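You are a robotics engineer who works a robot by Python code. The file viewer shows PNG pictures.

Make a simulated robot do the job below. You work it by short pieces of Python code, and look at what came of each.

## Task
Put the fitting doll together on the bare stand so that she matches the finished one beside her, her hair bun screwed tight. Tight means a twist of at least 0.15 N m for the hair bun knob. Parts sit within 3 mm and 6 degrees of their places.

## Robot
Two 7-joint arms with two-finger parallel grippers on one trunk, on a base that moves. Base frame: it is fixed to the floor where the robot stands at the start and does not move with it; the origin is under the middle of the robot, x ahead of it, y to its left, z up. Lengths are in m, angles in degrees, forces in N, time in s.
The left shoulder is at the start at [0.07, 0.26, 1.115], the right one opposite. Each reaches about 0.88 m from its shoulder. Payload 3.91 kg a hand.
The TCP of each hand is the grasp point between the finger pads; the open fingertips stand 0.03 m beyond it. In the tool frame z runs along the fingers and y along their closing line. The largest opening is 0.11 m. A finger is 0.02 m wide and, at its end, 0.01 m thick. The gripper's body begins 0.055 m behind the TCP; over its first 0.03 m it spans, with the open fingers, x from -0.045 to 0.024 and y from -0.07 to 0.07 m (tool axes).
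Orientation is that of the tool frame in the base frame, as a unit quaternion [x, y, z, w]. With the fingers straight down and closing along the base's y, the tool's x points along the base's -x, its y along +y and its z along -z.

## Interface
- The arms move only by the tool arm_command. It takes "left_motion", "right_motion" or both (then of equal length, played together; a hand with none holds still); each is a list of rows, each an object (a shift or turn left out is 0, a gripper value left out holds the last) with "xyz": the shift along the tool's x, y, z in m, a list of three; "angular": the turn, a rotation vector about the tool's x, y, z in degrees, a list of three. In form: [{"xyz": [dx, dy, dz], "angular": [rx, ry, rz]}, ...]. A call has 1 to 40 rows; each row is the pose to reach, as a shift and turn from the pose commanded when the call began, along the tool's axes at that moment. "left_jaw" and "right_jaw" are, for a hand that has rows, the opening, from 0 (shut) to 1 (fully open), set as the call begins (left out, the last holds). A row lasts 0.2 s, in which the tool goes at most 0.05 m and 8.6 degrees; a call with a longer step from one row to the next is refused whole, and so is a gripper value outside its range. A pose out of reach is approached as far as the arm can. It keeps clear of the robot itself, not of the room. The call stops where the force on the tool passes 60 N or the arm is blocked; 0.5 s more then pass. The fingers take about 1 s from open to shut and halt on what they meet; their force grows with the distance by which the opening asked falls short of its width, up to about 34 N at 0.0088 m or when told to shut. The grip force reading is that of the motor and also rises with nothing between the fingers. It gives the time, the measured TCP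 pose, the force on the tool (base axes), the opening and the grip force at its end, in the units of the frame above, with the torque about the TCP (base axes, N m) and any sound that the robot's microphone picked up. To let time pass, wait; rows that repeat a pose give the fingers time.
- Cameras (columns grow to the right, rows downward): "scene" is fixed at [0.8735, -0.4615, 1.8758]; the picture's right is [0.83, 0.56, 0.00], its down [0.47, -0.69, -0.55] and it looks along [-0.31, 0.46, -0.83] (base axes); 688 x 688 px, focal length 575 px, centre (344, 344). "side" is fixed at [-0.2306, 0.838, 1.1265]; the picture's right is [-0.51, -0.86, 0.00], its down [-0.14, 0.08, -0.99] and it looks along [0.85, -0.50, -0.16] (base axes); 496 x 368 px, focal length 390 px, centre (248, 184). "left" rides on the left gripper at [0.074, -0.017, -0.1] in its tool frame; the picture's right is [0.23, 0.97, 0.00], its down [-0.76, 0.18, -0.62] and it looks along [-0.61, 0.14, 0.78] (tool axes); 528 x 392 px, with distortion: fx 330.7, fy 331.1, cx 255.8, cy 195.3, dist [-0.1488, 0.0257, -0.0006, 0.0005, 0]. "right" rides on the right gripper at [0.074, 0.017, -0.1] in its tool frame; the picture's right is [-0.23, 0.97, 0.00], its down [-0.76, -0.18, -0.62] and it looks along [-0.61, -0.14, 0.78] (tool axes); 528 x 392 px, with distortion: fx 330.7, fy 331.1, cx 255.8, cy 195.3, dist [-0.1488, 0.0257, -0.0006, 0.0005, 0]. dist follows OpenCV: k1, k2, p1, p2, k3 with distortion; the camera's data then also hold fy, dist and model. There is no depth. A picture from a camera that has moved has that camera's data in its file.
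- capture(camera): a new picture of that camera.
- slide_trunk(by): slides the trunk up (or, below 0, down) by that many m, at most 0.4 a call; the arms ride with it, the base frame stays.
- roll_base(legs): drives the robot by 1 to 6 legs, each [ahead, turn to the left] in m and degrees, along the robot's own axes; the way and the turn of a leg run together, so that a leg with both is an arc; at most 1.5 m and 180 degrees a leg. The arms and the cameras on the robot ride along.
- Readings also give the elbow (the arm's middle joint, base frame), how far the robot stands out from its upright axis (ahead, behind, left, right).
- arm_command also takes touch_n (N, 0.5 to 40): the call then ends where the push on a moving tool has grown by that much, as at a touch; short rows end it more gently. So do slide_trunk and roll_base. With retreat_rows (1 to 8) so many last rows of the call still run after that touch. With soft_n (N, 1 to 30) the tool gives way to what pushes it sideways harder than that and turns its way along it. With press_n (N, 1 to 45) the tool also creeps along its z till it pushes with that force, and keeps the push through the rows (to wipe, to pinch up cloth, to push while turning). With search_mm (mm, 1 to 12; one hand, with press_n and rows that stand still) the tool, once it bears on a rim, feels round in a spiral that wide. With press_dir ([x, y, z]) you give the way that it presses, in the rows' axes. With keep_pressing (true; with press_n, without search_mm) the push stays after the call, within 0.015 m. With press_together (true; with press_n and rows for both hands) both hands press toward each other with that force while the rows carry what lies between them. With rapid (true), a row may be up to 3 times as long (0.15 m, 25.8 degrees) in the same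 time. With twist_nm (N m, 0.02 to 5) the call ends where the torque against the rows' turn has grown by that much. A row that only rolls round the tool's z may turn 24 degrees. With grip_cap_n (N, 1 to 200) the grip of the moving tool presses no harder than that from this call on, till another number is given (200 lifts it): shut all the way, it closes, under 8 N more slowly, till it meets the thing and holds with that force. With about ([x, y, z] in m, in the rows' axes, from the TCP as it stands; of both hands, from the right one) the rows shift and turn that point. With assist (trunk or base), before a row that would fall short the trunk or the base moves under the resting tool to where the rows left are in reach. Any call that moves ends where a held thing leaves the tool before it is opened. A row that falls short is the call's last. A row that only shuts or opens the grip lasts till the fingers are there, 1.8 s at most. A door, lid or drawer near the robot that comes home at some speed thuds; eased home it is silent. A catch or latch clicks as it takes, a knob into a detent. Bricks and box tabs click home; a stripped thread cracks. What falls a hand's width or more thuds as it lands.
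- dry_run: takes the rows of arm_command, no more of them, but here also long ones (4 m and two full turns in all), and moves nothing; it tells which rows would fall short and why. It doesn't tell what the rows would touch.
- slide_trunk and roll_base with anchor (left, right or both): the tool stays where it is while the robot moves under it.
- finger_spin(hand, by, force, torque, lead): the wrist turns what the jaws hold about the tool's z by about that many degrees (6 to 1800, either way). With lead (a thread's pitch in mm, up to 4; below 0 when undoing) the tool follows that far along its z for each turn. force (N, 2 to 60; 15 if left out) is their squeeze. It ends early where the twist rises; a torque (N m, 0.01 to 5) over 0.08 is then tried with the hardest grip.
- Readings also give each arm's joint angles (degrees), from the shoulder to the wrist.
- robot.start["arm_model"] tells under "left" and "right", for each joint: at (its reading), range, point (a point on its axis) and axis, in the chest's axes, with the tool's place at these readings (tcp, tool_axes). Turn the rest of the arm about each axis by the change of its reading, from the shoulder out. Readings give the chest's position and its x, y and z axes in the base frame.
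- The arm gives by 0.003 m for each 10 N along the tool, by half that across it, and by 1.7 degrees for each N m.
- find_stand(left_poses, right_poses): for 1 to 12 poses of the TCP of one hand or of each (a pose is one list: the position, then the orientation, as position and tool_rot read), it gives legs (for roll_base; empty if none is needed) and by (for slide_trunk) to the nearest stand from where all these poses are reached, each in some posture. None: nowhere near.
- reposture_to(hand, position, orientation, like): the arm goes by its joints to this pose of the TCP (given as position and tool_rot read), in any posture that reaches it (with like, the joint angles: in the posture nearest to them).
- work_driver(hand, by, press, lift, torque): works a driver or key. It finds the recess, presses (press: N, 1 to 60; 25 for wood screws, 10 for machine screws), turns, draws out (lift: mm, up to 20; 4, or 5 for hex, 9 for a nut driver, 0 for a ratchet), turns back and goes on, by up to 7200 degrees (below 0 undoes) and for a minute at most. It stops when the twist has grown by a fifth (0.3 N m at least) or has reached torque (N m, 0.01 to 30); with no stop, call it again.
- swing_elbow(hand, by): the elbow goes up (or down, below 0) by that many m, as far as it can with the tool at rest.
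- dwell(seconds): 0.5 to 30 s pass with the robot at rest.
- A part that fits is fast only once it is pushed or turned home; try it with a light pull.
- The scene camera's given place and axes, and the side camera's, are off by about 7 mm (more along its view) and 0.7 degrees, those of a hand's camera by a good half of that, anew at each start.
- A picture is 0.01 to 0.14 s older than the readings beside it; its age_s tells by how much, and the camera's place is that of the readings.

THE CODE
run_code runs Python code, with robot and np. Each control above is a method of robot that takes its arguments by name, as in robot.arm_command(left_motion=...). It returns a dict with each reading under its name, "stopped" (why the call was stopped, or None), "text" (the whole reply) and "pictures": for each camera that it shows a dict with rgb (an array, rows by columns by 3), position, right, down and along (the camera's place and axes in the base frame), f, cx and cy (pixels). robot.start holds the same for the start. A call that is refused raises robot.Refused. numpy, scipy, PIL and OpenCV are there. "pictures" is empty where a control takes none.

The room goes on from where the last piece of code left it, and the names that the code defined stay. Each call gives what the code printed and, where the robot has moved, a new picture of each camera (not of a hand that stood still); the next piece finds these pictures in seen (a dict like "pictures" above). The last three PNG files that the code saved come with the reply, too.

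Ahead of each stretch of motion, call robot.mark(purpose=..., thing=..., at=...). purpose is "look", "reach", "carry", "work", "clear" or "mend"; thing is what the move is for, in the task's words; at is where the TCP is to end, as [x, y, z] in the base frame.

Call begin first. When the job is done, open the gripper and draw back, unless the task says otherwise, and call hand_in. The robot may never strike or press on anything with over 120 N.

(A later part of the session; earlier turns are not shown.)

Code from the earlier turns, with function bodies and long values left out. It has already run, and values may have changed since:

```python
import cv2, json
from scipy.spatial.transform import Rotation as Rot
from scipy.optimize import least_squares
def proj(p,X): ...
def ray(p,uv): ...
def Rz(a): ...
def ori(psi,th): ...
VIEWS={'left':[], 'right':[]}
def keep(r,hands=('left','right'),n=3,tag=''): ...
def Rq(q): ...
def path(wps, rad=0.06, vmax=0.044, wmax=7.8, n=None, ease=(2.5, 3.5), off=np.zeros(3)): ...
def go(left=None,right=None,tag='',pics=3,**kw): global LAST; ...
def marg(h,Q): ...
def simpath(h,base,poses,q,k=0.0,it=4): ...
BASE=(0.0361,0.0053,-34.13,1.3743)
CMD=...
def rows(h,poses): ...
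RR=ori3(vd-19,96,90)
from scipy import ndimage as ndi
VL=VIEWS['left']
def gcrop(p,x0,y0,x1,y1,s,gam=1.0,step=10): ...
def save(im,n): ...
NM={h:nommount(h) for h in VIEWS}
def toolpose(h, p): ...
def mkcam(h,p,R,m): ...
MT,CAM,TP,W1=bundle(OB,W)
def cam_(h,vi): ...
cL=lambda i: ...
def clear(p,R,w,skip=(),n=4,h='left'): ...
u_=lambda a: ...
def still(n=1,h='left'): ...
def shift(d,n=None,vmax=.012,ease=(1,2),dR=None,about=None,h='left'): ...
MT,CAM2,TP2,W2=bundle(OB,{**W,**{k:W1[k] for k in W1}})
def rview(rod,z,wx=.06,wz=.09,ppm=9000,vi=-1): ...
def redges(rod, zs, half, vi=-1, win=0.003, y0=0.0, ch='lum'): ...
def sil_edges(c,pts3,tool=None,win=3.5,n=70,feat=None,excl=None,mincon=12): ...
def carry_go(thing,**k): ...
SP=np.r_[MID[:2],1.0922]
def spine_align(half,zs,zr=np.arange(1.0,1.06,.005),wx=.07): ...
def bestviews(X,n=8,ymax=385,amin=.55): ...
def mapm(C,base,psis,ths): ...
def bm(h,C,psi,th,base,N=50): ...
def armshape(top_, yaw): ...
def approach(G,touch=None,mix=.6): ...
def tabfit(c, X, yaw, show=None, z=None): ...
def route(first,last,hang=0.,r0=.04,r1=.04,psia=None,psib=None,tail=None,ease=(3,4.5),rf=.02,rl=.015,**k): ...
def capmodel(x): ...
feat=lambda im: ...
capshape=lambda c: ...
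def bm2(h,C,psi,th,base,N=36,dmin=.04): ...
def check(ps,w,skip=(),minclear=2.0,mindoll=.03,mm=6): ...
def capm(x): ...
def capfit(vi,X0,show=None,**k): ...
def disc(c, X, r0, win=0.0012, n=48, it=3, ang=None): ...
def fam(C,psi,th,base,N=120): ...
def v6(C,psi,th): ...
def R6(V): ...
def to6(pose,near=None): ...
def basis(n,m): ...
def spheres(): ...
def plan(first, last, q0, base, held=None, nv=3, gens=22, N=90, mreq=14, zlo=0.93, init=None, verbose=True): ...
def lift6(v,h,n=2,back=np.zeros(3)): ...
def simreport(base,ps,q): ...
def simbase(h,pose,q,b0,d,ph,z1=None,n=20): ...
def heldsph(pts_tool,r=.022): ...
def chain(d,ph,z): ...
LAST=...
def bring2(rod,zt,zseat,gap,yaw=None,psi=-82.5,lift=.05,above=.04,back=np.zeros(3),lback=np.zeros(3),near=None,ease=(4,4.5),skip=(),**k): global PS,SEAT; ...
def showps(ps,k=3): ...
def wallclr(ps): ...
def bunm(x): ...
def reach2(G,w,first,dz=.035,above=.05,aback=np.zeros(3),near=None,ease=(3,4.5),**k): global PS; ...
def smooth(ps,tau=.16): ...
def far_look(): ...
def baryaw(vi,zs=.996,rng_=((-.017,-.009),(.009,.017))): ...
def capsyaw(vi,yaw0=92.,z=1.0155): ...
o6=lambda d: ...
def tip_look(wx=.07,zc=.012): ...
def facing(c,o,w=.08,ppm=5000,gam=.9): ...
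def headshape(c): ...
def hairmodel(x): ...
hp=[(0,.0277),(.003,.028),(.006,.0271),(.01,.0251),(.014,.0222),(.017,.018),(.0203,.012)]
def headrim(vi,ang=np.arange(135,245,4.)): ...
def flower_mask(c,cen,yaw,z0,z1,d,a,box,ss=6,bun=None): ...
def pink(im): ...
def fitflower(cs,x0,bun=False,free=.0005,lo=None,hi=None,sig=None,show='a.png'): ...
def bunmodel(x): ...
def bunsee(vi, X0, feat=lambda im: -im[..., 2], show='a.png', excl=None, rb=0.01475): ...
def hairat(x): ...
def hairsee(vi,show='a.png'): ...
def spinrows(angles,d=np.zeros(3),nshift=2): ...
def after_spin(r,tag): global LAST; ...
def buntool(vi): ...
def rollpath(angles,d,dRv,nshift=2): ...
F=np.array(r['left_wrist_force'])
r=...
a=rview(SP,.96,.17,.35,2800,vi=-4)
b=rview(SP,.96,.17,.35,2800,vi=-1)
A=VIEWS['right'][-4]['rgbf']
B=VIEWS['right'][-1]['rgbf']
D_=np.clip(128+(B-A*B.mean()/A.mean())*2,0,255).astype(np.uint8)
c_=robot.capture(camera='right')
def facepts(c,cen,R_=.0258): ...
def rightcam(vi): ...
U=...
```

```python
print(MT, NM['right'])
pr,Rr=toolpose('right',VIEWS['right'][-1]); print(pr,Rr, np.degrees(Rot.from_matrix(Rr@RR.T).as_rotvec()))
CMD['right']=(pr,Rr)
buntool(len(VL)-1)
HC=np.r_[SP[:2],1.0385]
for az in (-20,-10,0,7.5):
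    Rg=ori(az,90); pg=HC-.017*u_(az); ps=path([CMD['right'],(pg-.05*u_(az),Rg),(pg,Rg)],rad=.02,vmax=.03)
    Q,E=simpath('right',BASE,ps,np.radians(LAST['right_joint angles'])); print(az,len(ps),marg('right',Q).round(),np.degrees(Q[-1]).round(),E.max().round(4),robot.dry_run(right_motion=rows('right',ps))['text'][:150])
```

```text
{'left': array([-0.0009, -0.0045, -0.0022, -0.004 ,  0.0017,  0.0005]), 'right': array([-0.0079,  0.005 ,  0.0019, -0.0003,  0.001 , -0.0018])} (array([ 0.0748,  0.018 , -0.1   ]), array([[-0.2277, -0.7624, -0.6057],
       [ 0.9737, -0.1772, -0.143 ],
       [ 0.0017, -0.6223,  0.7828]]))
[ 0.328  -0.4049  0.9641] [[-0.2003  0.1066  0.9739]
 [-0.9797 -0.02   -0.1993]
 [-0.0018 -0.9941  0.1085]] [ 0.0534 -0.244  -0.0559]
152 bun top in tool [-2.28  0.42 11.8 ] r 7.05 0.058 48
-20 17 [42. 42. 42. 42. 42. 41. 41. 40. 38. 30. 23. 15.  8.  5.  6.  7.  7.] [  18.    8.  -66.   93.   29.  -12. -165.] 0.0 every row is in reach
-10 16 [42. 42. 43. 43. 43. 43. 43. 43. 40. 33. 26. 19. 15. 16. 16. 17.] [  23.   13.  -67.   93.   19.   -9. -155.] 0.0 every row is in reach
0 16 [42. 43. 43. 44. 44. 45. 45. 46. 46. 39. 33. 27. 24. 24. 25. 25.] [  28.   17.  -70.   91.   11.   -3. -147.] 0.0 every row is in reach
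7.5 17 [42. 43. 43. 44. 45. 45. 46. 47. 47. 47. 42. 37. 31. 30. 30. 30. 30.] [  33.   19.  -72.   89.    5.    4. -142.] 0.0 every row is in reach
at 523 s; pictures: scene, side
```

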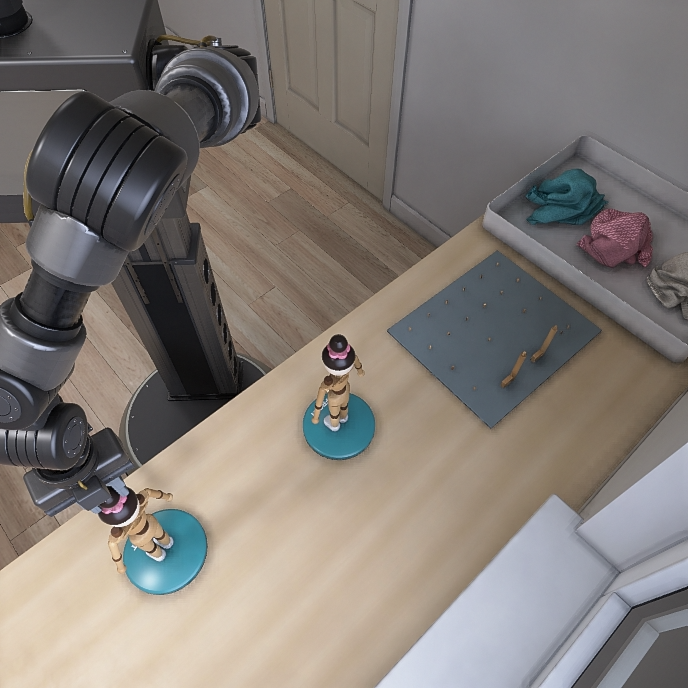

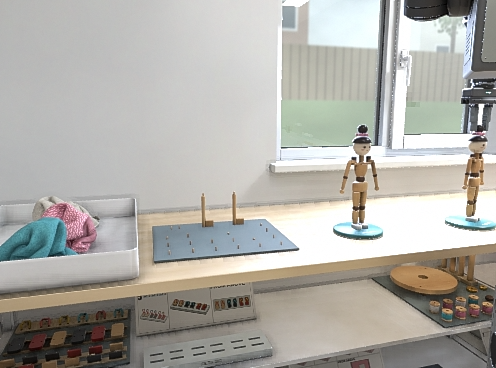

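```python
az=2.5; Rg=ori(az,90); pg=HC-.017*u_(az)
psr=path([CMD['right'],(pg-.085*u_(az)-[0,0,.004],Rg@Rz(8)),(pg-.04*u_(az),Rg)],rad=.03,vmax=.03,n=17)
N=len(psr); print(N)
print(min(clear(p,R,.11 if i<5 else .07,h='right',n=1)[0] for i,(p,R) in enumerate(psr)))
v=np.minimum(1,np.minimum((np.arange(N-2)+.6)/3,(N-2-np.arange(N-2)-.4)/3)); ang=np.r_[0,0,-np.cumsum(v)/v.sum()*250]; print(np.diff(ang).round(1))
p,R=CMD['left']; zz=np.r_[0,0,.001,.002,np.full(N-4,.002)]
psl=[(p+[0,0,z],R@Rz(a)) for z,a in zip(zz,ang)]
dr=robot.dry_run(left_motion=rows('left',psl),right_motion=rows('right',psr)); print(dr['text'][:300])
if dr['text'].startswith('every row'):
    robot.mark(purpose='reach',thing='head',at=[float(x) for x in pg])
    r=go(psl,psr,tag='prehold',left_jaw=.042/.11,right_jaw=.068/.11,pics=4); buntool(len(VL)-1); hairsee(len(VL)-1,show=None)
```

```text
17
(17.5, 'S_head', 5)
[  0.   -4.1 -10.9 -17.8 -20.5 -20.5 -20.5 -20.5 -20.5 -20.5 -20.5 -20.5 -20.5 -17.8 -10.9  -4.1]
every row is in reach
t 526.5 stopped None
left pos [0.4701, -0.4276, 1.1193] -cmd mm [-0.6  1.  -2.8] rot err [-0.02 -0.11  0.26] F [0.1, 0.0, -0.2] T [-0.04, 0.01, 0.01] grip 0.0423 0.0 j [100.5, 9.5, -110.1, 90.6, -71.4, 10.1, 94.5]
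right pos [0.4138, -0.431, 1.0377] -cmd mm [ 0.3 -0.3 -0.8] rot err [ 0.16  0.17 -0.23] F [0.1, -0.4, 0.4] T [0.0, -0.02, -0.02] grip 0.068 0.0 j [27.1, 23.5, -69.2, 96.7, 8.7, -0.9, -146.1]
  >> left joints allow a turn about the tool's z of: [280.0, -80.0] | right joints allow a turn about the tool's z of: [340.0, -30.0]
153 bun top in tool [-0.26  1.31 11.8 ] r 7.01 0.041 48
fit [ 0.4698 -0.4276  0.0001] +- [0.0001 0.0001 0.0001] offs [-0.  0.] n [38] med 0.43
hair-SP [-0.6  0.6] bun bottom - hair (side, back) [ 0.48 -0.99] tool axis - hair [ 0.83 -0.9 ]
at 527 s; pictures: scene, right, left, side
```

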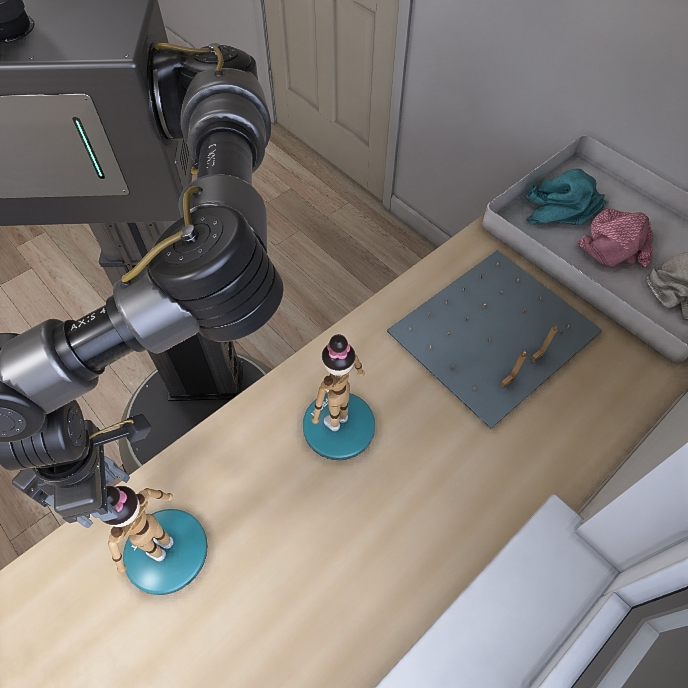

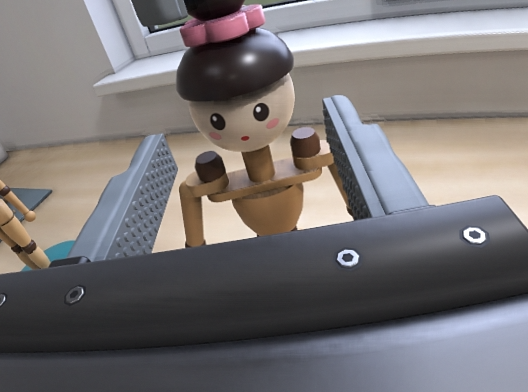

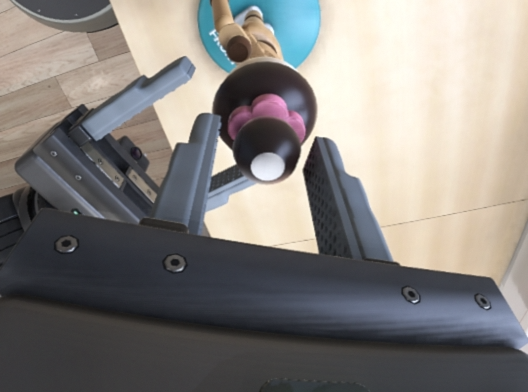

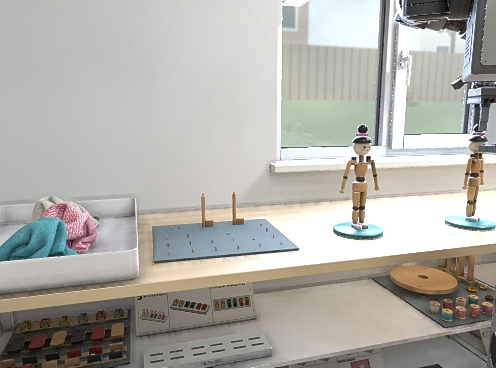

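```python
def fingerlines(p,R,w,h='right',zt=.032):
    L=[]
    for s in (-1,1):
        y0,y1=s*w/2,s*(w/2+.01)
        for y in (y0,y1):
            L+=[[(-.01,y,zt),(.01,y,zt)],[(.01,y,zt),(.01,y,-.03)],[(-.01,y,zt),(-.01,y,-.03)]]
        L+=[[(x,y0,zt),(x,y1,zt)] for x in (-.01,.01)]
    return [p+np.linspace(np.array(a),np.array(b),8)@R.T for a,b in L]
def overlay(c,curves,box,s=3,gam=.8):
    x0,y0,x1,y1=box; im=cv2.resize((255*(np.clip(c['rgbf'][y0:y1,x0:x1],0,255)/255)**gam).astype(np.uint8),None,fx=s,fy=s,interpolation=cv2.INTER_CUBIC)
    for P,col in curves: cv2.polylines(im,[(((proj(c,P)-[x0,y0]+.5)*s)*16).astype(np.int32)],False,col,1,cv2.LINE_AA,4)
    return im
ring=lambda X,r:np.array(X)+r*np.array([u_(a) for a in np.arange(0,361,10.)])
doll=[(ring(np.r_[SP[:2],1.0542],.028),(0,255,0))]+[(ring(np.r_[SP[:2],1.0155]+s*.027*u_(97.8),.006),(0,255,0)) for s in (-1,1)]
vr=len(VIEWS['right'])-1; cr=cam_('right',vr); pr,Rr=toolpose('right',VIEWS['right'][vr]); wr=LAST['right_grip_width']
save(overlay(cr,doll+[(P,(255,0,0)) for P in fingerlines(pr,Rr,wr)],(80,0,430,260),3),'a.png')
save(overlay(cL(len(VL)-1),doll+[(P,(255,0,0)) for P in fingerlines(pr,Rr,wr)],(60,20,340,230),4),'b.png')
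```

```text
at 527 s; pictures: a.png, b.png
```

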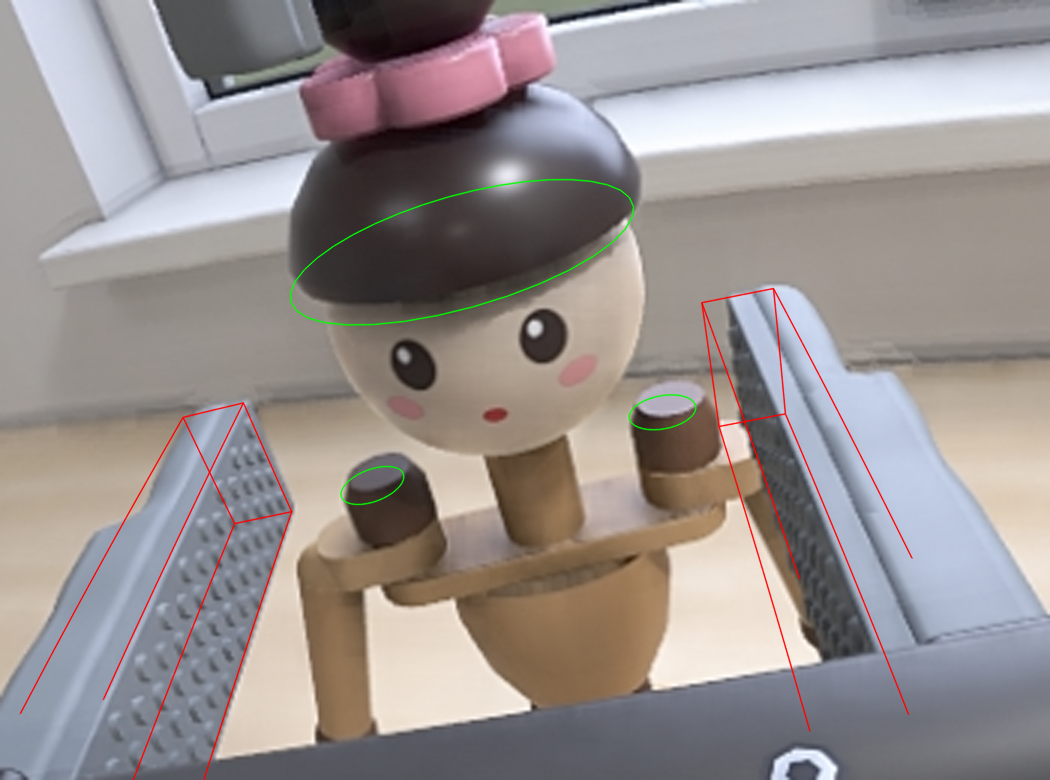

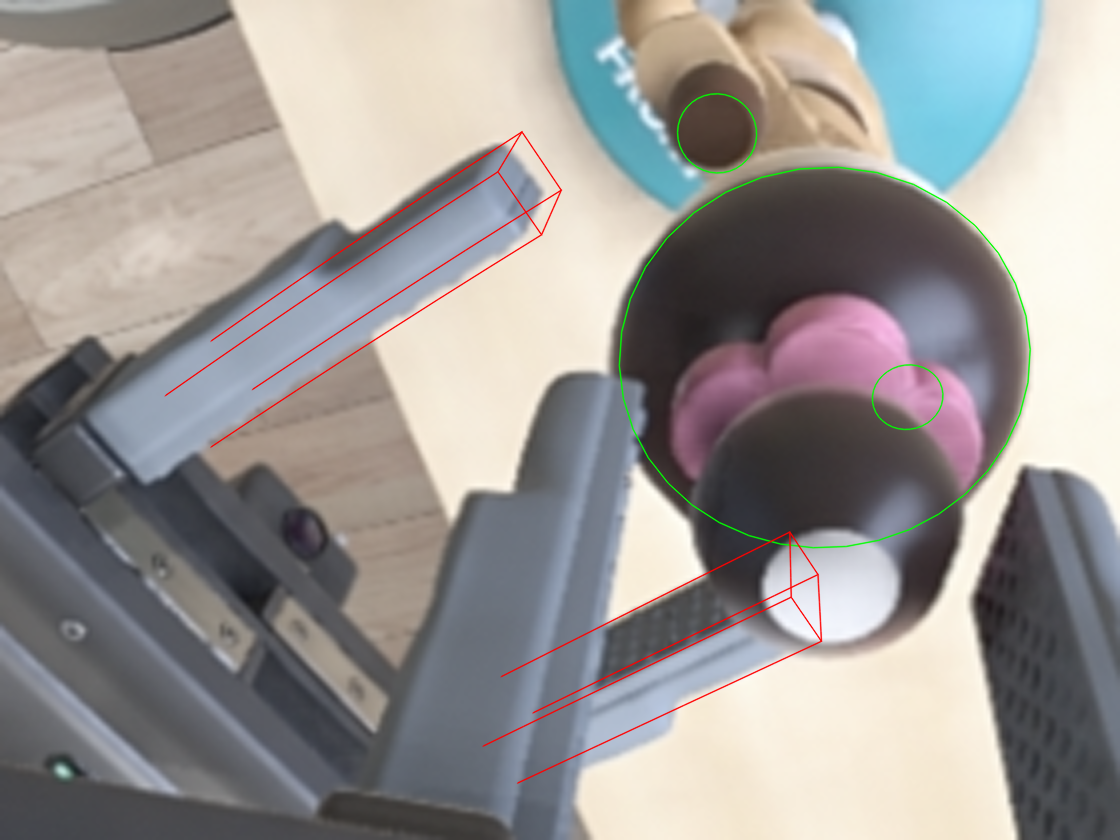

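```python
p,R=CMD['right']; d=.042*u_(az)+.0012*u_(az+90)+[0,0,.0015]
psr=path([(p,R),(p+d*[.3,1,1],R),(p+d,R)],rad=.01,vmax=.012,ease=(1.5,3)); N=len(psr)
p,R=CMD['left']; dl=R@np.array([0,.001,0]); psl=[(p+dl*min(1,(i+1)/3),R) for i in range(N)]
r=go(psl,psr,tag='athead',touch_n=4,pics=4); buntool(len(VL)-1); hairsee(len(VL)-1,show=None)
vr=len(VIEWS['right'])-1; cr=cam_('right',vr); pr,Rr=toolpose('right',VIEWS['right'][vr]); wr=LAST['right_grip_width']
save(overlay(cr,doll+[(P,(255,0,0)) for P in fingerlines(pr,Rr,wr)],(80,0,430,260),3),'a.png')
save(overlay(cL(len(VL)-1),doll+[(P,(255,0,0)) for P in fingerlines(pr,Rr,wr)],(100,0,380,210),4),'b.png')
```

```text
t 528.9 stopped None
left pos [0.4712, -0.4301, 1.1195] -cmd mm [-0.3 -0.9 -2.6] rot err [-0.02 -0.11  0.11] F [-0.4, -0.7, -0.5] T [0.01, 0.02, 0.02] grip 0.0423 0.1 j [100.5, 9.4, -110.2, 90.2, -71.4, 10.3, 94.0]
right pos [0.4559, -0.4294, 1.0404] -cmd mm [ 0.5 -1.7  0.4] rot err [ 0.16  0.17 -0.07] F [-0.3, -0.3, 0.5] T [0.0, 0.03, -0.02] grip 0.068 0.1 j [29.8, 17.9, -69.2, 90.7, 7.8, -1.1, -145.7]
  >> left joints allow a turn about the tool's z of: [280.0, -80.0] | right joints allow a turn about the tool's z of: [260.0, -60.0]
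154 bun top in tool [-0.05 -0.3  11.8 ] r 7.01 0.034 48
fit [ 0.47   -0.4289  0.0002] +- [0.0001 0.0001 0.0001] offs [-0. -0.] n [38] med 0.43
hair-SP [-0.38 -0.71] bun bottom - hair (side, back) [-0.73  0.03] tool axis - hair [-0.39  0.12]
at 529 s; pictures: scene, right, side, a.png, b.png
```

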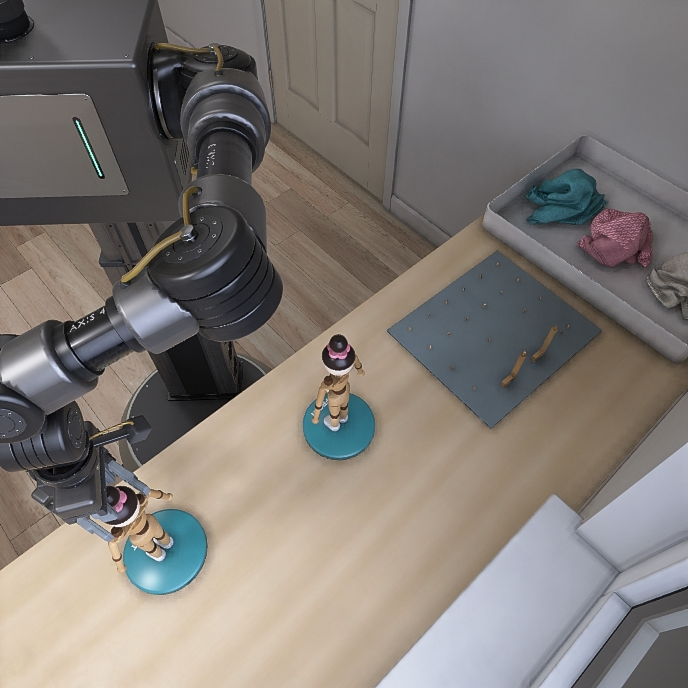

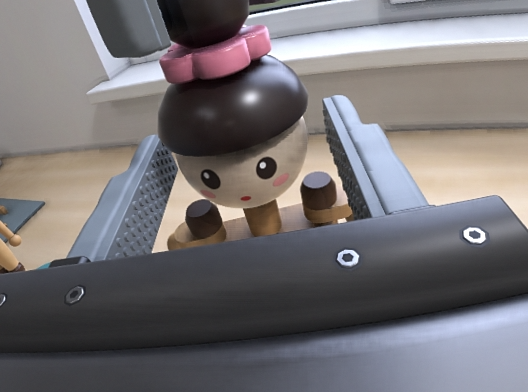

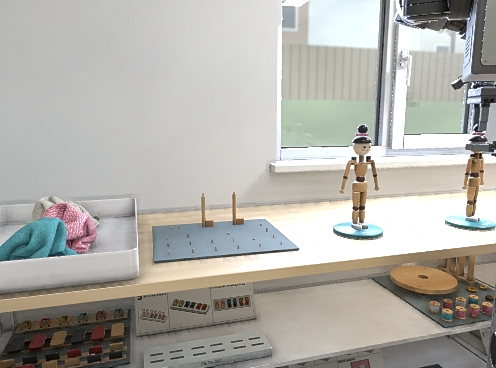

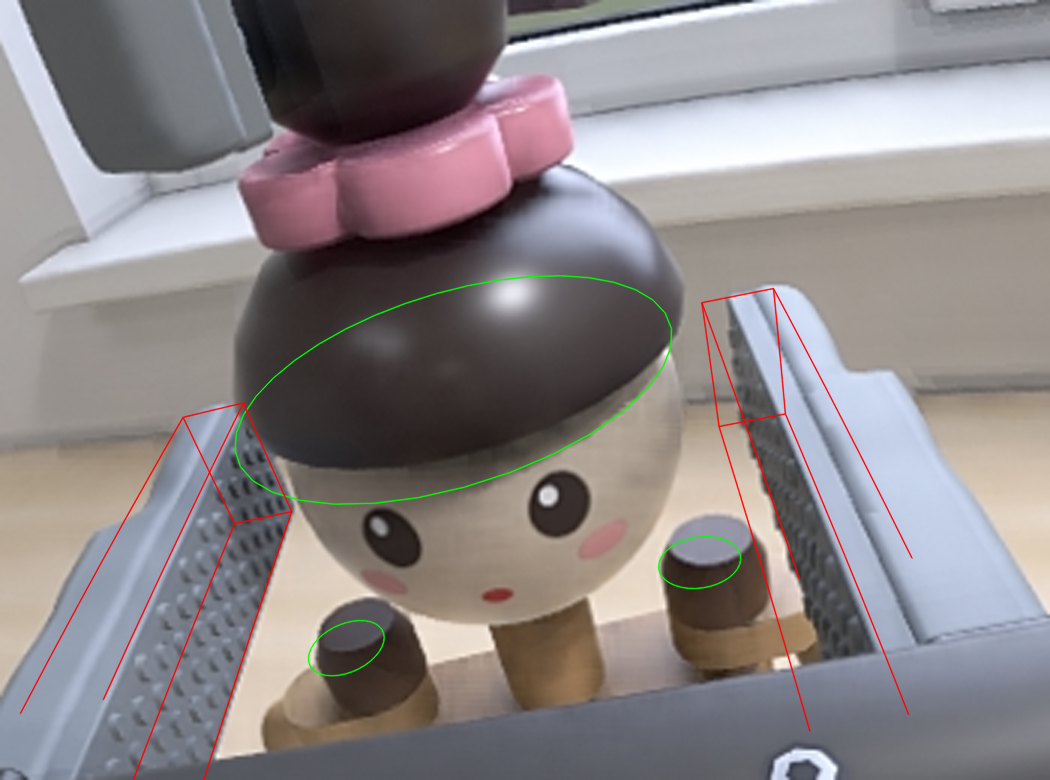

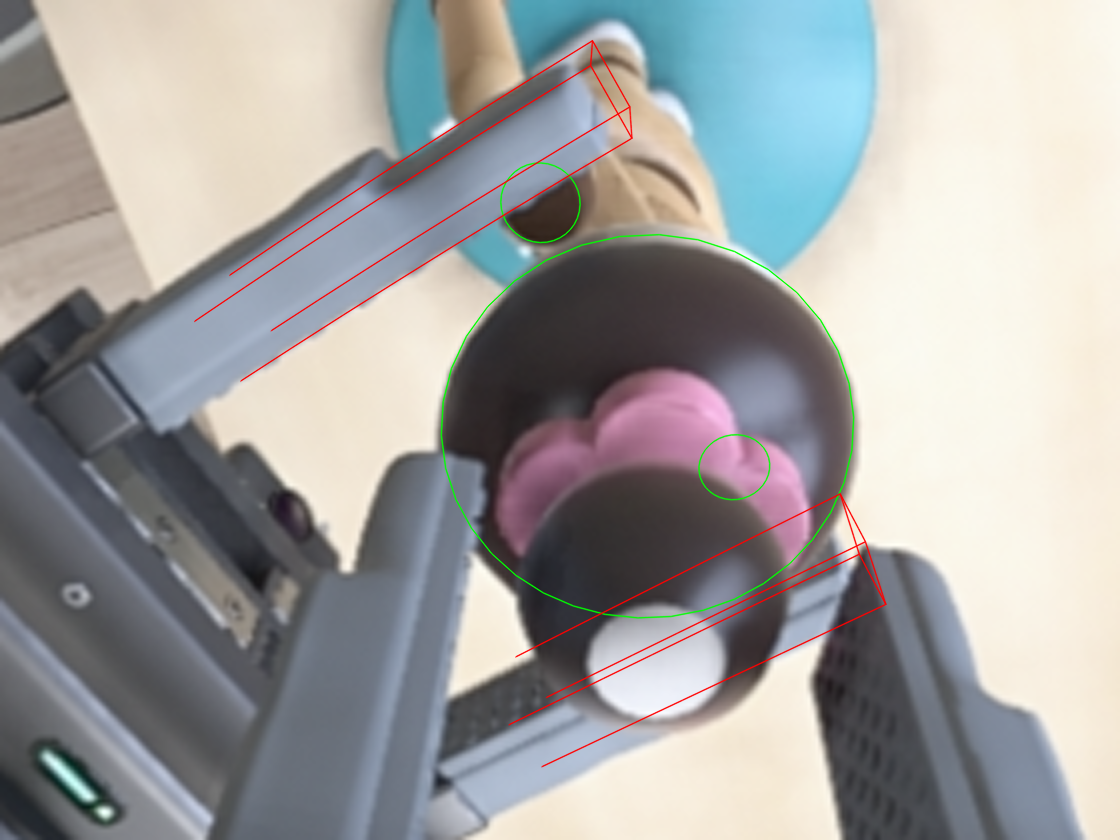

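```python
save(np.vstack([np.hstack([gcrop(VL[123],x,y,x+50,y+75,6,gam=.6) for x,y in ((160,95),(315,125))]+[gcrop(VIEWS['right'][-1],x,y,x+50,y+75,6,gam=.8) for x,y in ((140,115),(305,85))])]),'a.png')
def screw(v,uv,r=9):
    g=v['rgbf'].mean(-1); x,y=uv
    for _ in range(3):
        X,Y=np.meshgrid(np.arange(g.shape[1]),np.arange(g.shape[0])); m=np.hypot(X-x,Y-y)<r+5; bg=np.median(g[(np.hypot(X-x,Y-y)>r+4)&(np.hypot(X-x,Y-y)<r+8)])
        b=ndi.binary_fill_holes((g>bg+.4*(np.percentile(g[m],92)-bg))&m); lab,n=ndi.label(b); b=lab==(np.argmax(np.bincount(lab.ravel())[1:])+1); y,x=ndi.center_of_mass(b)
    return np.array([x,y])
SL=[screw(VL[138],uv) for uv in ((66,244),(483,301),(175,262),(411,294))]; SR=[screw(VIEWS['right'][-1],uv) for uv in ((475,235),(75,294),(347,257))]; print(SL,SR)
c0=mkcam('left',np.zeros(3),np.eye(3),MT['left'])
def pair(a,b):
    s=least_squares(lambda X:np.r_[proj(c0,X*[1,-1,1])[0]-a,proj(c0,X)[0]-b],[.02,.03,-.05],x_scale=.001); print((s.x*1000).round(2),s.fun.round(2)); return s.x
So=pair(SL[0],SL[1]); Si=pair(SL[2],SL[3])
```

```text
[array([ 66.7773, 244.0142]), array([480.2491, 310.5563]), array([175.455, 263.175]), array([406.8918, 305.6852])] [array([474.2939, 234.7366]), array([ 74.7216, 294.1134]), array([347.8043, 257.3551])]
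[ 22.08  45.28 -63.75] [-0.87  4.6   0.48 -5.94]
[ 21.63  24.72 -63.71] [-0.9   5.65  0.66 -6.57]
at 529 s; pictures: a.png
```

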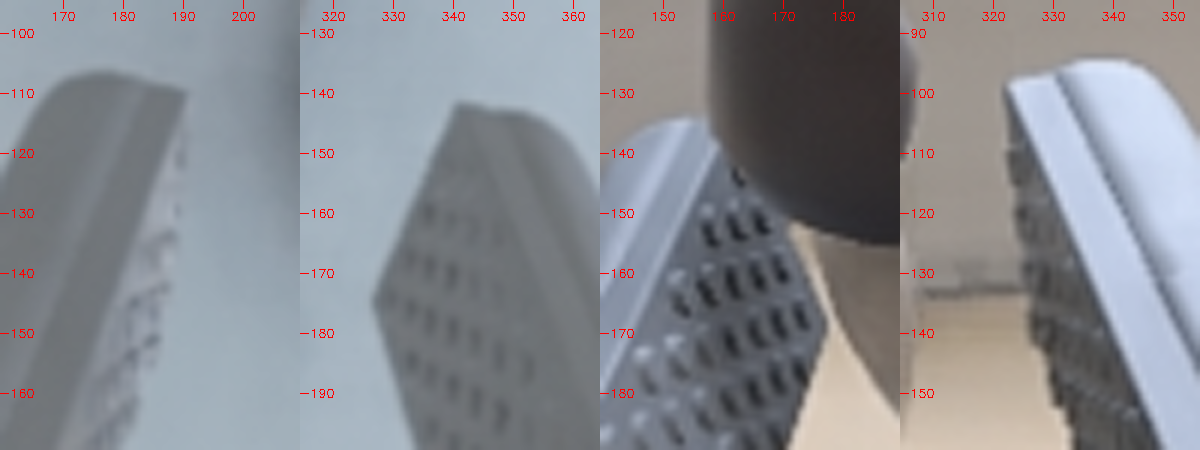

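```python
SL[1]=np.array([482.7,301.2]); SL[3]=np.array([411.2,294.4])
So=pair(SL[0],SL[1]); Si=pair(SL[2],SL[3]); Ft=pair(np.array([190.7,109.7]),np.array([341,141.5]))
s=least_squares(lambda a:proj(c0,np.array([a[0],Ft[1],a[1]]))[0]-[326.7,174.5],[-.01,.03],x_scale=.001); Fb=np.array([s.x[0],Ft[1],s.x[1]]); print(Fb*1000)
dw=np.array([0,(.068-.0674)/2,0]); M_=np.array([1,-1,1])
P3=[So,Si*M_,Si,Ft+dw,(Ft+dw)*M_,(Fb+dw)*M_]; P2=[SR[0],SR[1],SR[2],[322.2,98.7],[162.3,133.3],[177.5,168.7]]
def f(m): 
    c=mkcam('right',np.zeros(3),np.eye(3),m); return np.r_[np.ravel(proj(c,np.array(P3))-np.array(P2))/.5,m[:3]/.005,m[3:]/.008]
s=least_squares(f,np.zeros(6),x_scale=.001); MR=s.x; print((MR[:3]*1000).round(1),np.degrees(MR[3:]).round(2),(s.fun[:12]*.5).round(1))
# head, hair and caps in the right tool's frame
def rloc(vr,yaw=97.8,show='a.png'):
    v=VIEWS['right'][vr]; p,R=toolpose('right',v); t=np.linspace(0,2*np.pi,72,endpoint=False); x=np.zeros(3)
    hair=np.vstack([np.c_[SP[0]+r*np.cos(t),SP[1]+r*np.sin(t),np.full(72,1.0542+z)] for z,r in hp])
    c=mkcam('right',p,R,MR); c['rgbf']=v['rgbf']; Fc=np.r_[SP[:2],1.08]
    def ex(q):
        d=ray(c,q); return np.linalg.norm(np.cross(Fc+x-c['position'],d/np.linalg.norm(d)))<.022
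    for win in (14,8,4,3):
        P,N=sil_edges(c,hair+x,None,win=win,n=90,feat=lambda im:-im.mean(-1),excl=ex,mincon=15)
        s=least_squares(lambda y:((proj(c,hair+y)@N.T).max(0)-(P*N).sum(1))/.4,x,loss='cauchy',x_scale=.001); x=s.x
    print('doll - model',(x*1000).round(2),len(P),np.median(np.abs(s.fun)).round(2),'head centre in tool',((R.T@(np.r_[SP[:2],1.0412]+x-p))*1000).round(2))
    if show:
        im=overlay(c,[(P_+x,col) for P_,col in doll]+[(P_,(255,0,0)) for P_ in fingerlines(p,R,v['grip'])],(80,0,430,260),3)
        for q in P: cv2.circle(im,tuple(((q-[80,0]+.5)*3).astype(int)),2,(255,255,0),-1)
        save(im,show)
    return c,x
for vr in (-2,-1): c,x=rloc(vr)
```

```text
[ 23.26  45.   -63.6 ] [-0.01  0.05  0.01 -0.07]
[ 23.28  24.67 -63.65] [ 0.01 -0.05 -0.01  0.06]
[ 9.26 34.65 30.2 ] [ 0.01 -0.03 -0.01  0.03]
[-9.7663 34.6479 30.1616]
[-10.1   1.2   2.3] [-0.31  0.31 -0.4 ] [-0.3 -0.2  0.   0.2  0.1  0.1  0.9 -0.  -0.3 -0.1 -0.2  0.1]
doll - model [0.9  0.92 0.53] 52 0.44 head centre in tool [ 5.22 -1.09 57.6 ]
doll - model [2.38 0.98 0.56] 56 0.59 head centre in tool [ 3.11 -0.43 17.1 ]
at 529 s; pictures: a.png
```

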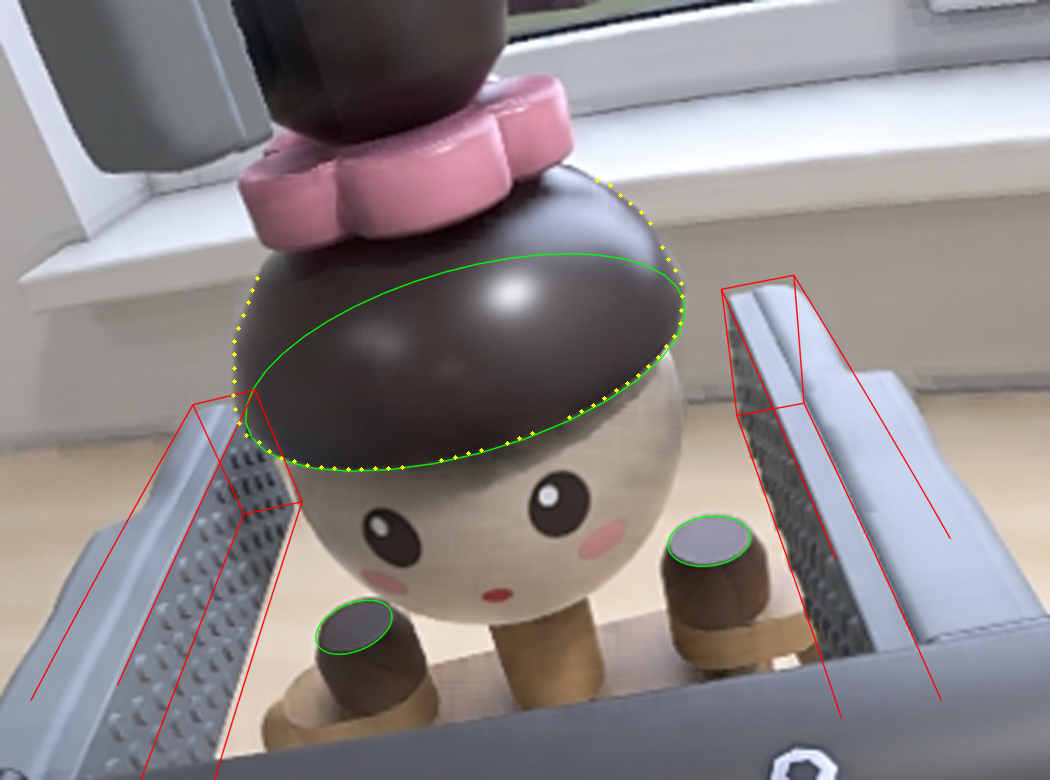

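```python
def rmeasure(vr,show='b.png'):
    c,x=rloc(vr,show=None); am,em,U=facepts(c,np.r_[SP[:2],1.0412]+x)
    # eyes
    azs=np.arange(140,235,.25); els=np.arange(-35,22,.25)[::-1]; g=U.astype(float).mean(-1); E=[]
    for a0 in (am-21.5,am+21.5):
        m=(np.abs(azs[None]-a0)<11)&(np.abs(els[:,None]+.5)<12); d=ndi.binary_fill_holes((g<np.percentile(g[m],85)*.6)&m); lab,n=ndi.label(d); d=lab==(np.argmax(np.bincount(lab.ravel())[1:])+1); E.append((azs[None]*d).sum()/d.sum())
    P=[]
    for s in (1,-1):
        try: X,r_,e_,n_=disc(c,np.r_[SP[:2],1.0155]+x+s*.027*u_(97.8),.006,win=.0012,it=4,n=36); P.append(X)
        except Exception as e: P.append(np.full(3,np.nan))
    d=P[0]-P[1]; print('mouth az',round(am,2),'eyes',np.round(E,2),round(np.mean(E),2),'caps heading',np.degrees(np.arctan2(d[1],d[0])).round(2),'span',(np.linalg.norm(d)*1000).round(1))
    if show: save(U,show)
    return c,x,(am+np.mean(E))/2
c,x,fa=rmeasure(-1)
p,R=CMD['right']; robot.mark(purpose='work',thing='head',at=[float(x) for x in p])
r=go(None,[(p+R@np.array([0,-.0003,0]),R)]*2,tag='holdhead',right_jaw=0,grip_cap_n=7,pics=0)
r=go(None,[CMD['right']],tag='holdhead2',right_jaw=0,grip_cap_n=16,pics=4); keep(r,['left'],3,'holdhead'); VL[-1]['cmd']=CMD['left']
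c,x,fa=rmeasure(-1); buntool(len(VL)-1)
```

```text
doll - model [2.38 0.98 0.56] 56 0.59 head centre in tool [ 3.11 -0.43 17.1 ]
mouth az 183.12 eyes [160.21 205.3 ] 182.76 caps heading 97.65 span 53.9
t 531.1 stopped None
right pos [0.4564, -0.4295, 1.0403] -cmd mm [ 1.1 -2.1  0.3] rot err [0.24 0.17 0.01] F [-0.4, -0.2, 1.2] T [0.0, 0.0, 0.02] grip 0.051 6.5 j [29.8, 17.8, -69.3, 90.6, 7.7, -1.0, -145.6]
  >> right joints allow a turn about the tool's z of: [260.0, -60.0]
t 531.6 stopped None
right pos [0.4564, -0.4295, 1.0403] -cmd mm [ 1.1 -2.1  0.3] rot err [0.24 0.17 0.01] F [-0.9, 1.1, 0.3] T [0.01, 0.01, 0.03] grip 0.0509 15.9 j [29.8, 17.8, -69.3, 90.6, 7.7, -1.0, -145.6]
  >> right joints allow a turn about the tool's z of: [260.0, -60.0]
doll - model [2.24 0.77 0.64] 54 0.67 head centre in tool [ 3.28 -0.33 16.46]
mouth az 183.13 eyes [160.13 205.38] 182.75 caps heading 97.56 span 54.0
155 bun top in tool [-0.14 -0.2  11.8 ] r 7.02 0.045 48
at 532 s; pictures: scene, right, side, b.png
```

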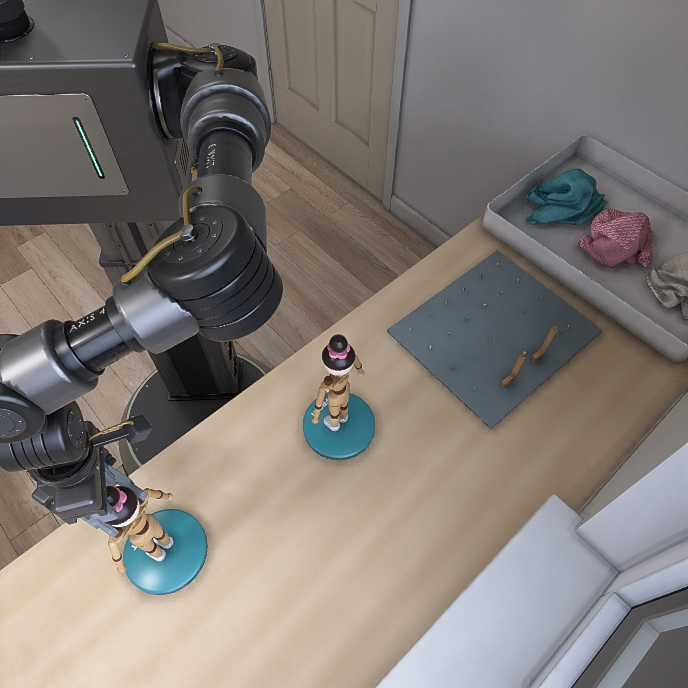

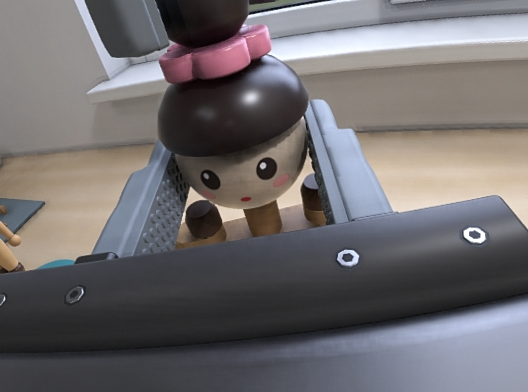

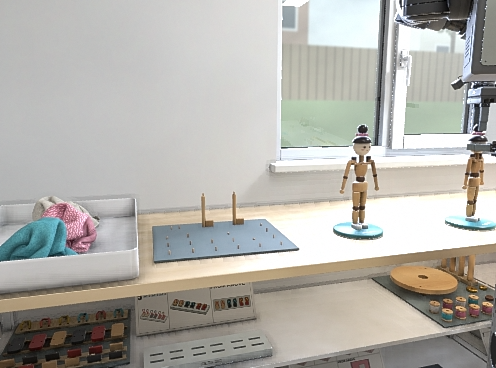

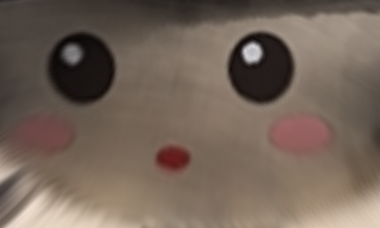

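```python
def floweryaw(c,x=np.zeros(3),y0=272.,show=None):
    return fitflower([c],np.array([SP[0]+x[0],SP[1]+x[1],y0,1.0745+x[2],1.0812+x[2],.0096,.0094,1.094+x[2],.0148]),bun=True,sig=[.001,.001,10,.0005,.0005,.0002,.0002,.001,.0003],lo=.2,show=show)[2]
print('flower',floweryaw(c,x,show='a.png'),floweryaw(cL(154),show='c.png'))
o=np.array([.003,-.0003,.0168]); p,R=CMD['right']; ps=[]
for a in (1.2,3,4.4,5.0):
    R1=Rz(a)@R; ps.append((p+R@o-R1@o,R1))
r=go(None,ps,tag='facefront',pics=4); keep(r,['left'],3,'facefront'); VL[-1]['cmd']=CMD['left']
c,x,fa=rmeasure(-1); buntool(len(VL)-1); print('flower',floweryaw(c,x,y0=277.,show='a.png'))
```

```text
[  0.4731  -0.4268 275.7954   1.0738   1.0817   0.0094   0.0093   1.0988   0.0149] offs [1.5 0.2] cost 1451.8
[  0.4698  -0.4292 272.6982   1.0742   1.0815   0.0106   0.0089   1.0967   0.0157] offs [-0.1  0.1] cost 400.0
flower 275.79541191869004 272.6981804369929
t 532.7 stopped None
right pos [0.4554, -0.4295, 1.0404] -cmd mm [-0.1 -0.7  0.4] rot err [ 0.14  0.33 -0.37] F [-0.1, -0.7, 0.0] T [0.03, 0.02, 0.0] grip 0.0508 16.3 j [32.2, 18.9, -69.9, 89.2, 3.8, 2.8, -143.0]
  >> right joints allow a turn about the tool's z of: [280.0, -60.0]
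doll - model [1.6  1.15 1.19] 58 0.45 head centre in tool [ 3.38 -0.22 16.35]
mouth az 187.44 eyes [164.48 209.75] 187.11 caps heading 98.28 span 53.9
156 bun top in tool [-0.13 -0.87 11.8 ] r 7.03 0.033 48
[  0.4723  -0.4256 280.1597   1.0742   1.0819   0.0096   0.009    1.099    0.0148] offs [ 1.4 -0.5] cost 1883.7
flower 280.15969653035637
at 533 s; pictures: scene, right, side, c.png, b.png, a.png
```

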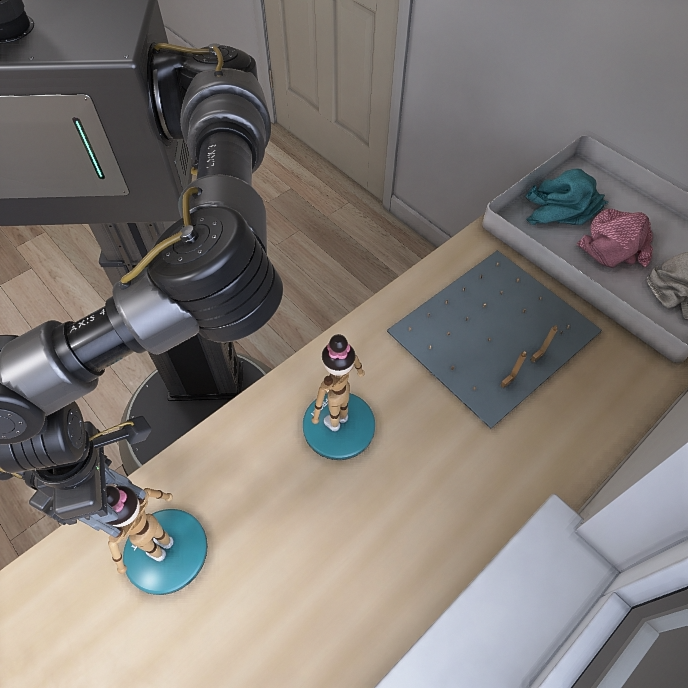

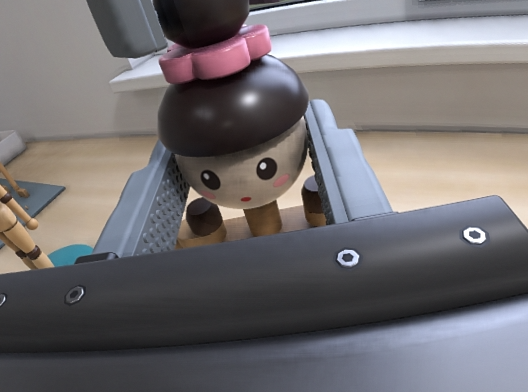

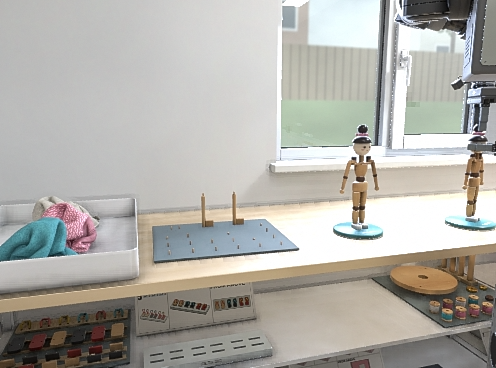

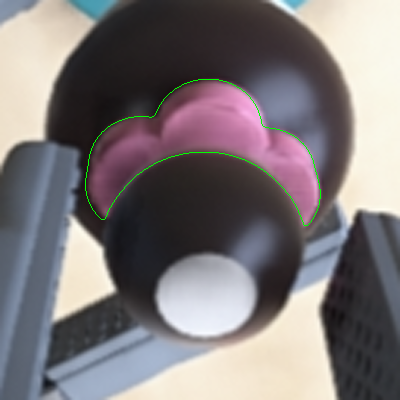

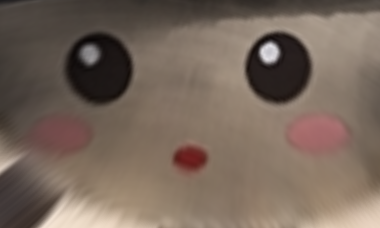

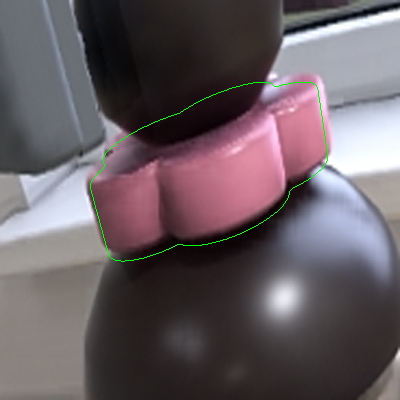

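```python
p,R=CMD['left']; robot.mark(purpose='work',thing='hair bun',at=[float(x) for x in p])
r=go([(p+R@np.array([0,-.0007,0]),R)]*2,tag='regrip',left_jaw=0,grip_cap_n=22,pics=0)
if r['left_grip_width']>.031: r=go(still(),tag='regrip2',pics=0,left_jaw=0)
print(r['right_wrist_force'],r['right_ft_torque'],r['right_gripper_force'])
F=np.array(r['left_wrist_force'])
def tighten(angles,twist,tag):
    p,R=CMD['left']; psi0=to6((np.zeros(3),Rq(LAST['left_tool_rot'])))[3]
    ps=[(p-[0,0,.0008*a/360],R@Rz(a)) for a in angles]
    r=go(ps,tag=tag,pics=3,**({'twist_nm':twist} if twist else {})); keep(r,['right'],3,tag)
    psi=to6((np.zeros(3),Rq(r['left_tool_rot'])))[3]; tu=(psi0-psi+20)%360-20; print('turned',round(tu,1),'right F',r['right_wrist_force'],'T',r['right_ft_torque'],[l for l in r['text'].split('\n') if 'sound' in l or 'heard' in l])
    if r['stopped']: CMD['left']=(p-[0,0,.0008*tu/360],R@Rz(tu))
    return r
if abs(r['left_grip_width']-.0294)<.001 and np.hypot(*F[:2])<4:
    r=tighten(np.cumsum([3,6]+[8]*30),.10,'tight1'); c,x,fa=rmeasure(-1); print('flower',floweryaw(c,x,y0=280.,show=None))
```

```text
t 533.9 stopped None
left pos [0.4701, -0.4282, 1.1189] -cmd mm [-0.9  0.6 -3.2] rot err [ 0.08 -0.06  0.11] F [-1.7, 1.6, 0.8] T [-0.03, -0.01, -0.02] grip 0.0296 19.9 j [100.5, 9.3, -110.2, 90.2, -71.5, 10.3, 94.1]
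  >> left joints allow a turn about the tool's z of: [280.0, -80.0]
[1.0, -1.9, 0.5] [0.04, 0.02, -0.04] 16.1
t 541.5 stopped stopped in row 28 (left hand): the torque grew by the amount asked; the commanded pose is now the measured one
left pos [0.4702, -0.428, 1.1186] -cmd mm [0. 0. 0.] rot err [0. 0. 0.] F [-1.5, 0.3, -0.8] T [0.0, -0.02, -0.1] grip 0.0287 19.8 j [109.4, 5.0, -127.1, 93.2, -53.6, 17.4, -99.8]
  >> left joints allow a turn about the tool's z of: [80.0, -280.0] | stopped in row 28 (left hand): the torque grew by the amount asked; the commanded pose is now the measured one
turned 200.7 right F [1.4, -1.0, -0.5] T [0.04, 0.02, 0.02] []
doll - model [1.25 1.27 0.48] 60 0.54 head centre in tool [ 3.3  -0.22 16.43]
mouth az 187.91 eyes [164.86 210.18] 187.52 caps heading 97.94 span 54.2
[  0.4768  -0.4251 275.2678   1.0727   1.0801   0.0097   0.0094   1.0966   0.014 ] offs [-0.1  0.1] cost 2060.5
flower 275.2678260775219
at 541 s; pictures: scene, right, left, side, b.png
```

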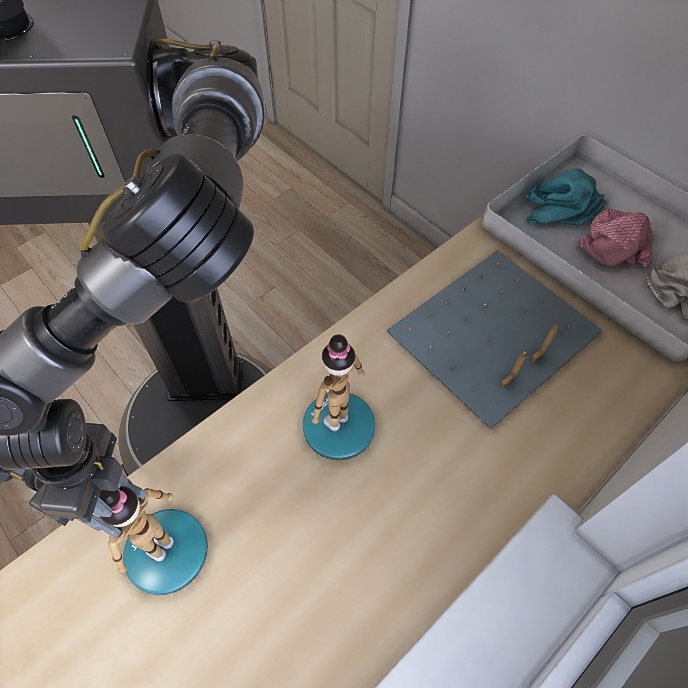

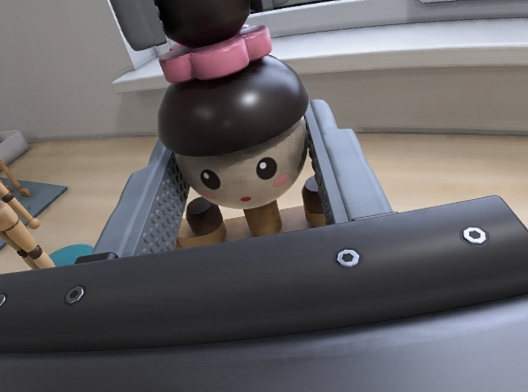

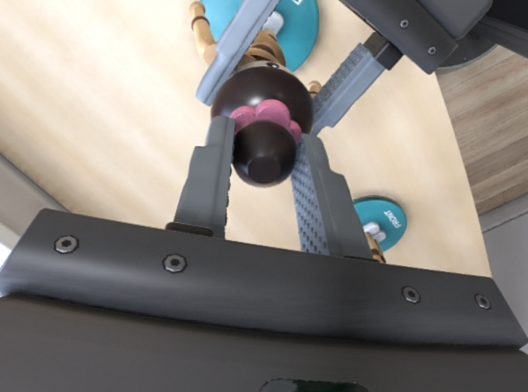

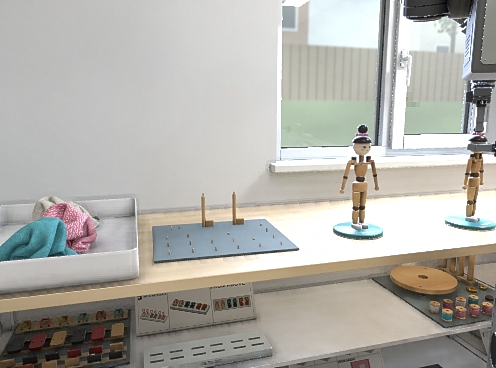

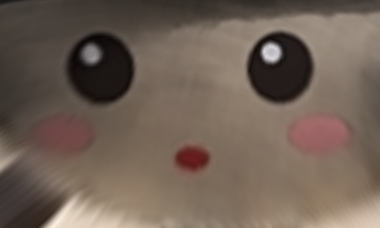

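```python
save(np.hstack([gcrop(VIEWS['right'][i],140,0,300,110,4) for i in (-2,-1)]),'a.png')
def step(a,n=1,tag='t'):
    global LAST
    p,R=CMD['left']; ps=[(p,R@Rz(a*(i+1)/n)) for i in range(n)]
    r=robot.arm_command(left_motion=rows('left',ps)); LAST=r; CMD['left']=ps[-1]
    print('step',a,'psi',to6((np.zeros(3),Rq(r['left_tool_rot'])))[3].round(1),'j7',r['left_joint angles'][6],'T',r['left_ft_torque'],'F',r['left_wrist_force'],'right T',r['right_ft_torque'],r['stopped'],[l for l in r['text'].split('\n') if 'sound' in l or 'heard' in l or 'mean' in l]); return r
r=step(3,2); keep(r,['left','right'],3,'t1'); VL[-1]['cmd']=CMD['left']
```

```text
step 3 psi -153.8 j7 -102.1 T [0.01, 0.01, 0.15] F [-1.1, 1.6, 0.6] right T [0.03, 0.06, -0.1] None []
at 542 s; pictures: scene, right, side, a.png
```

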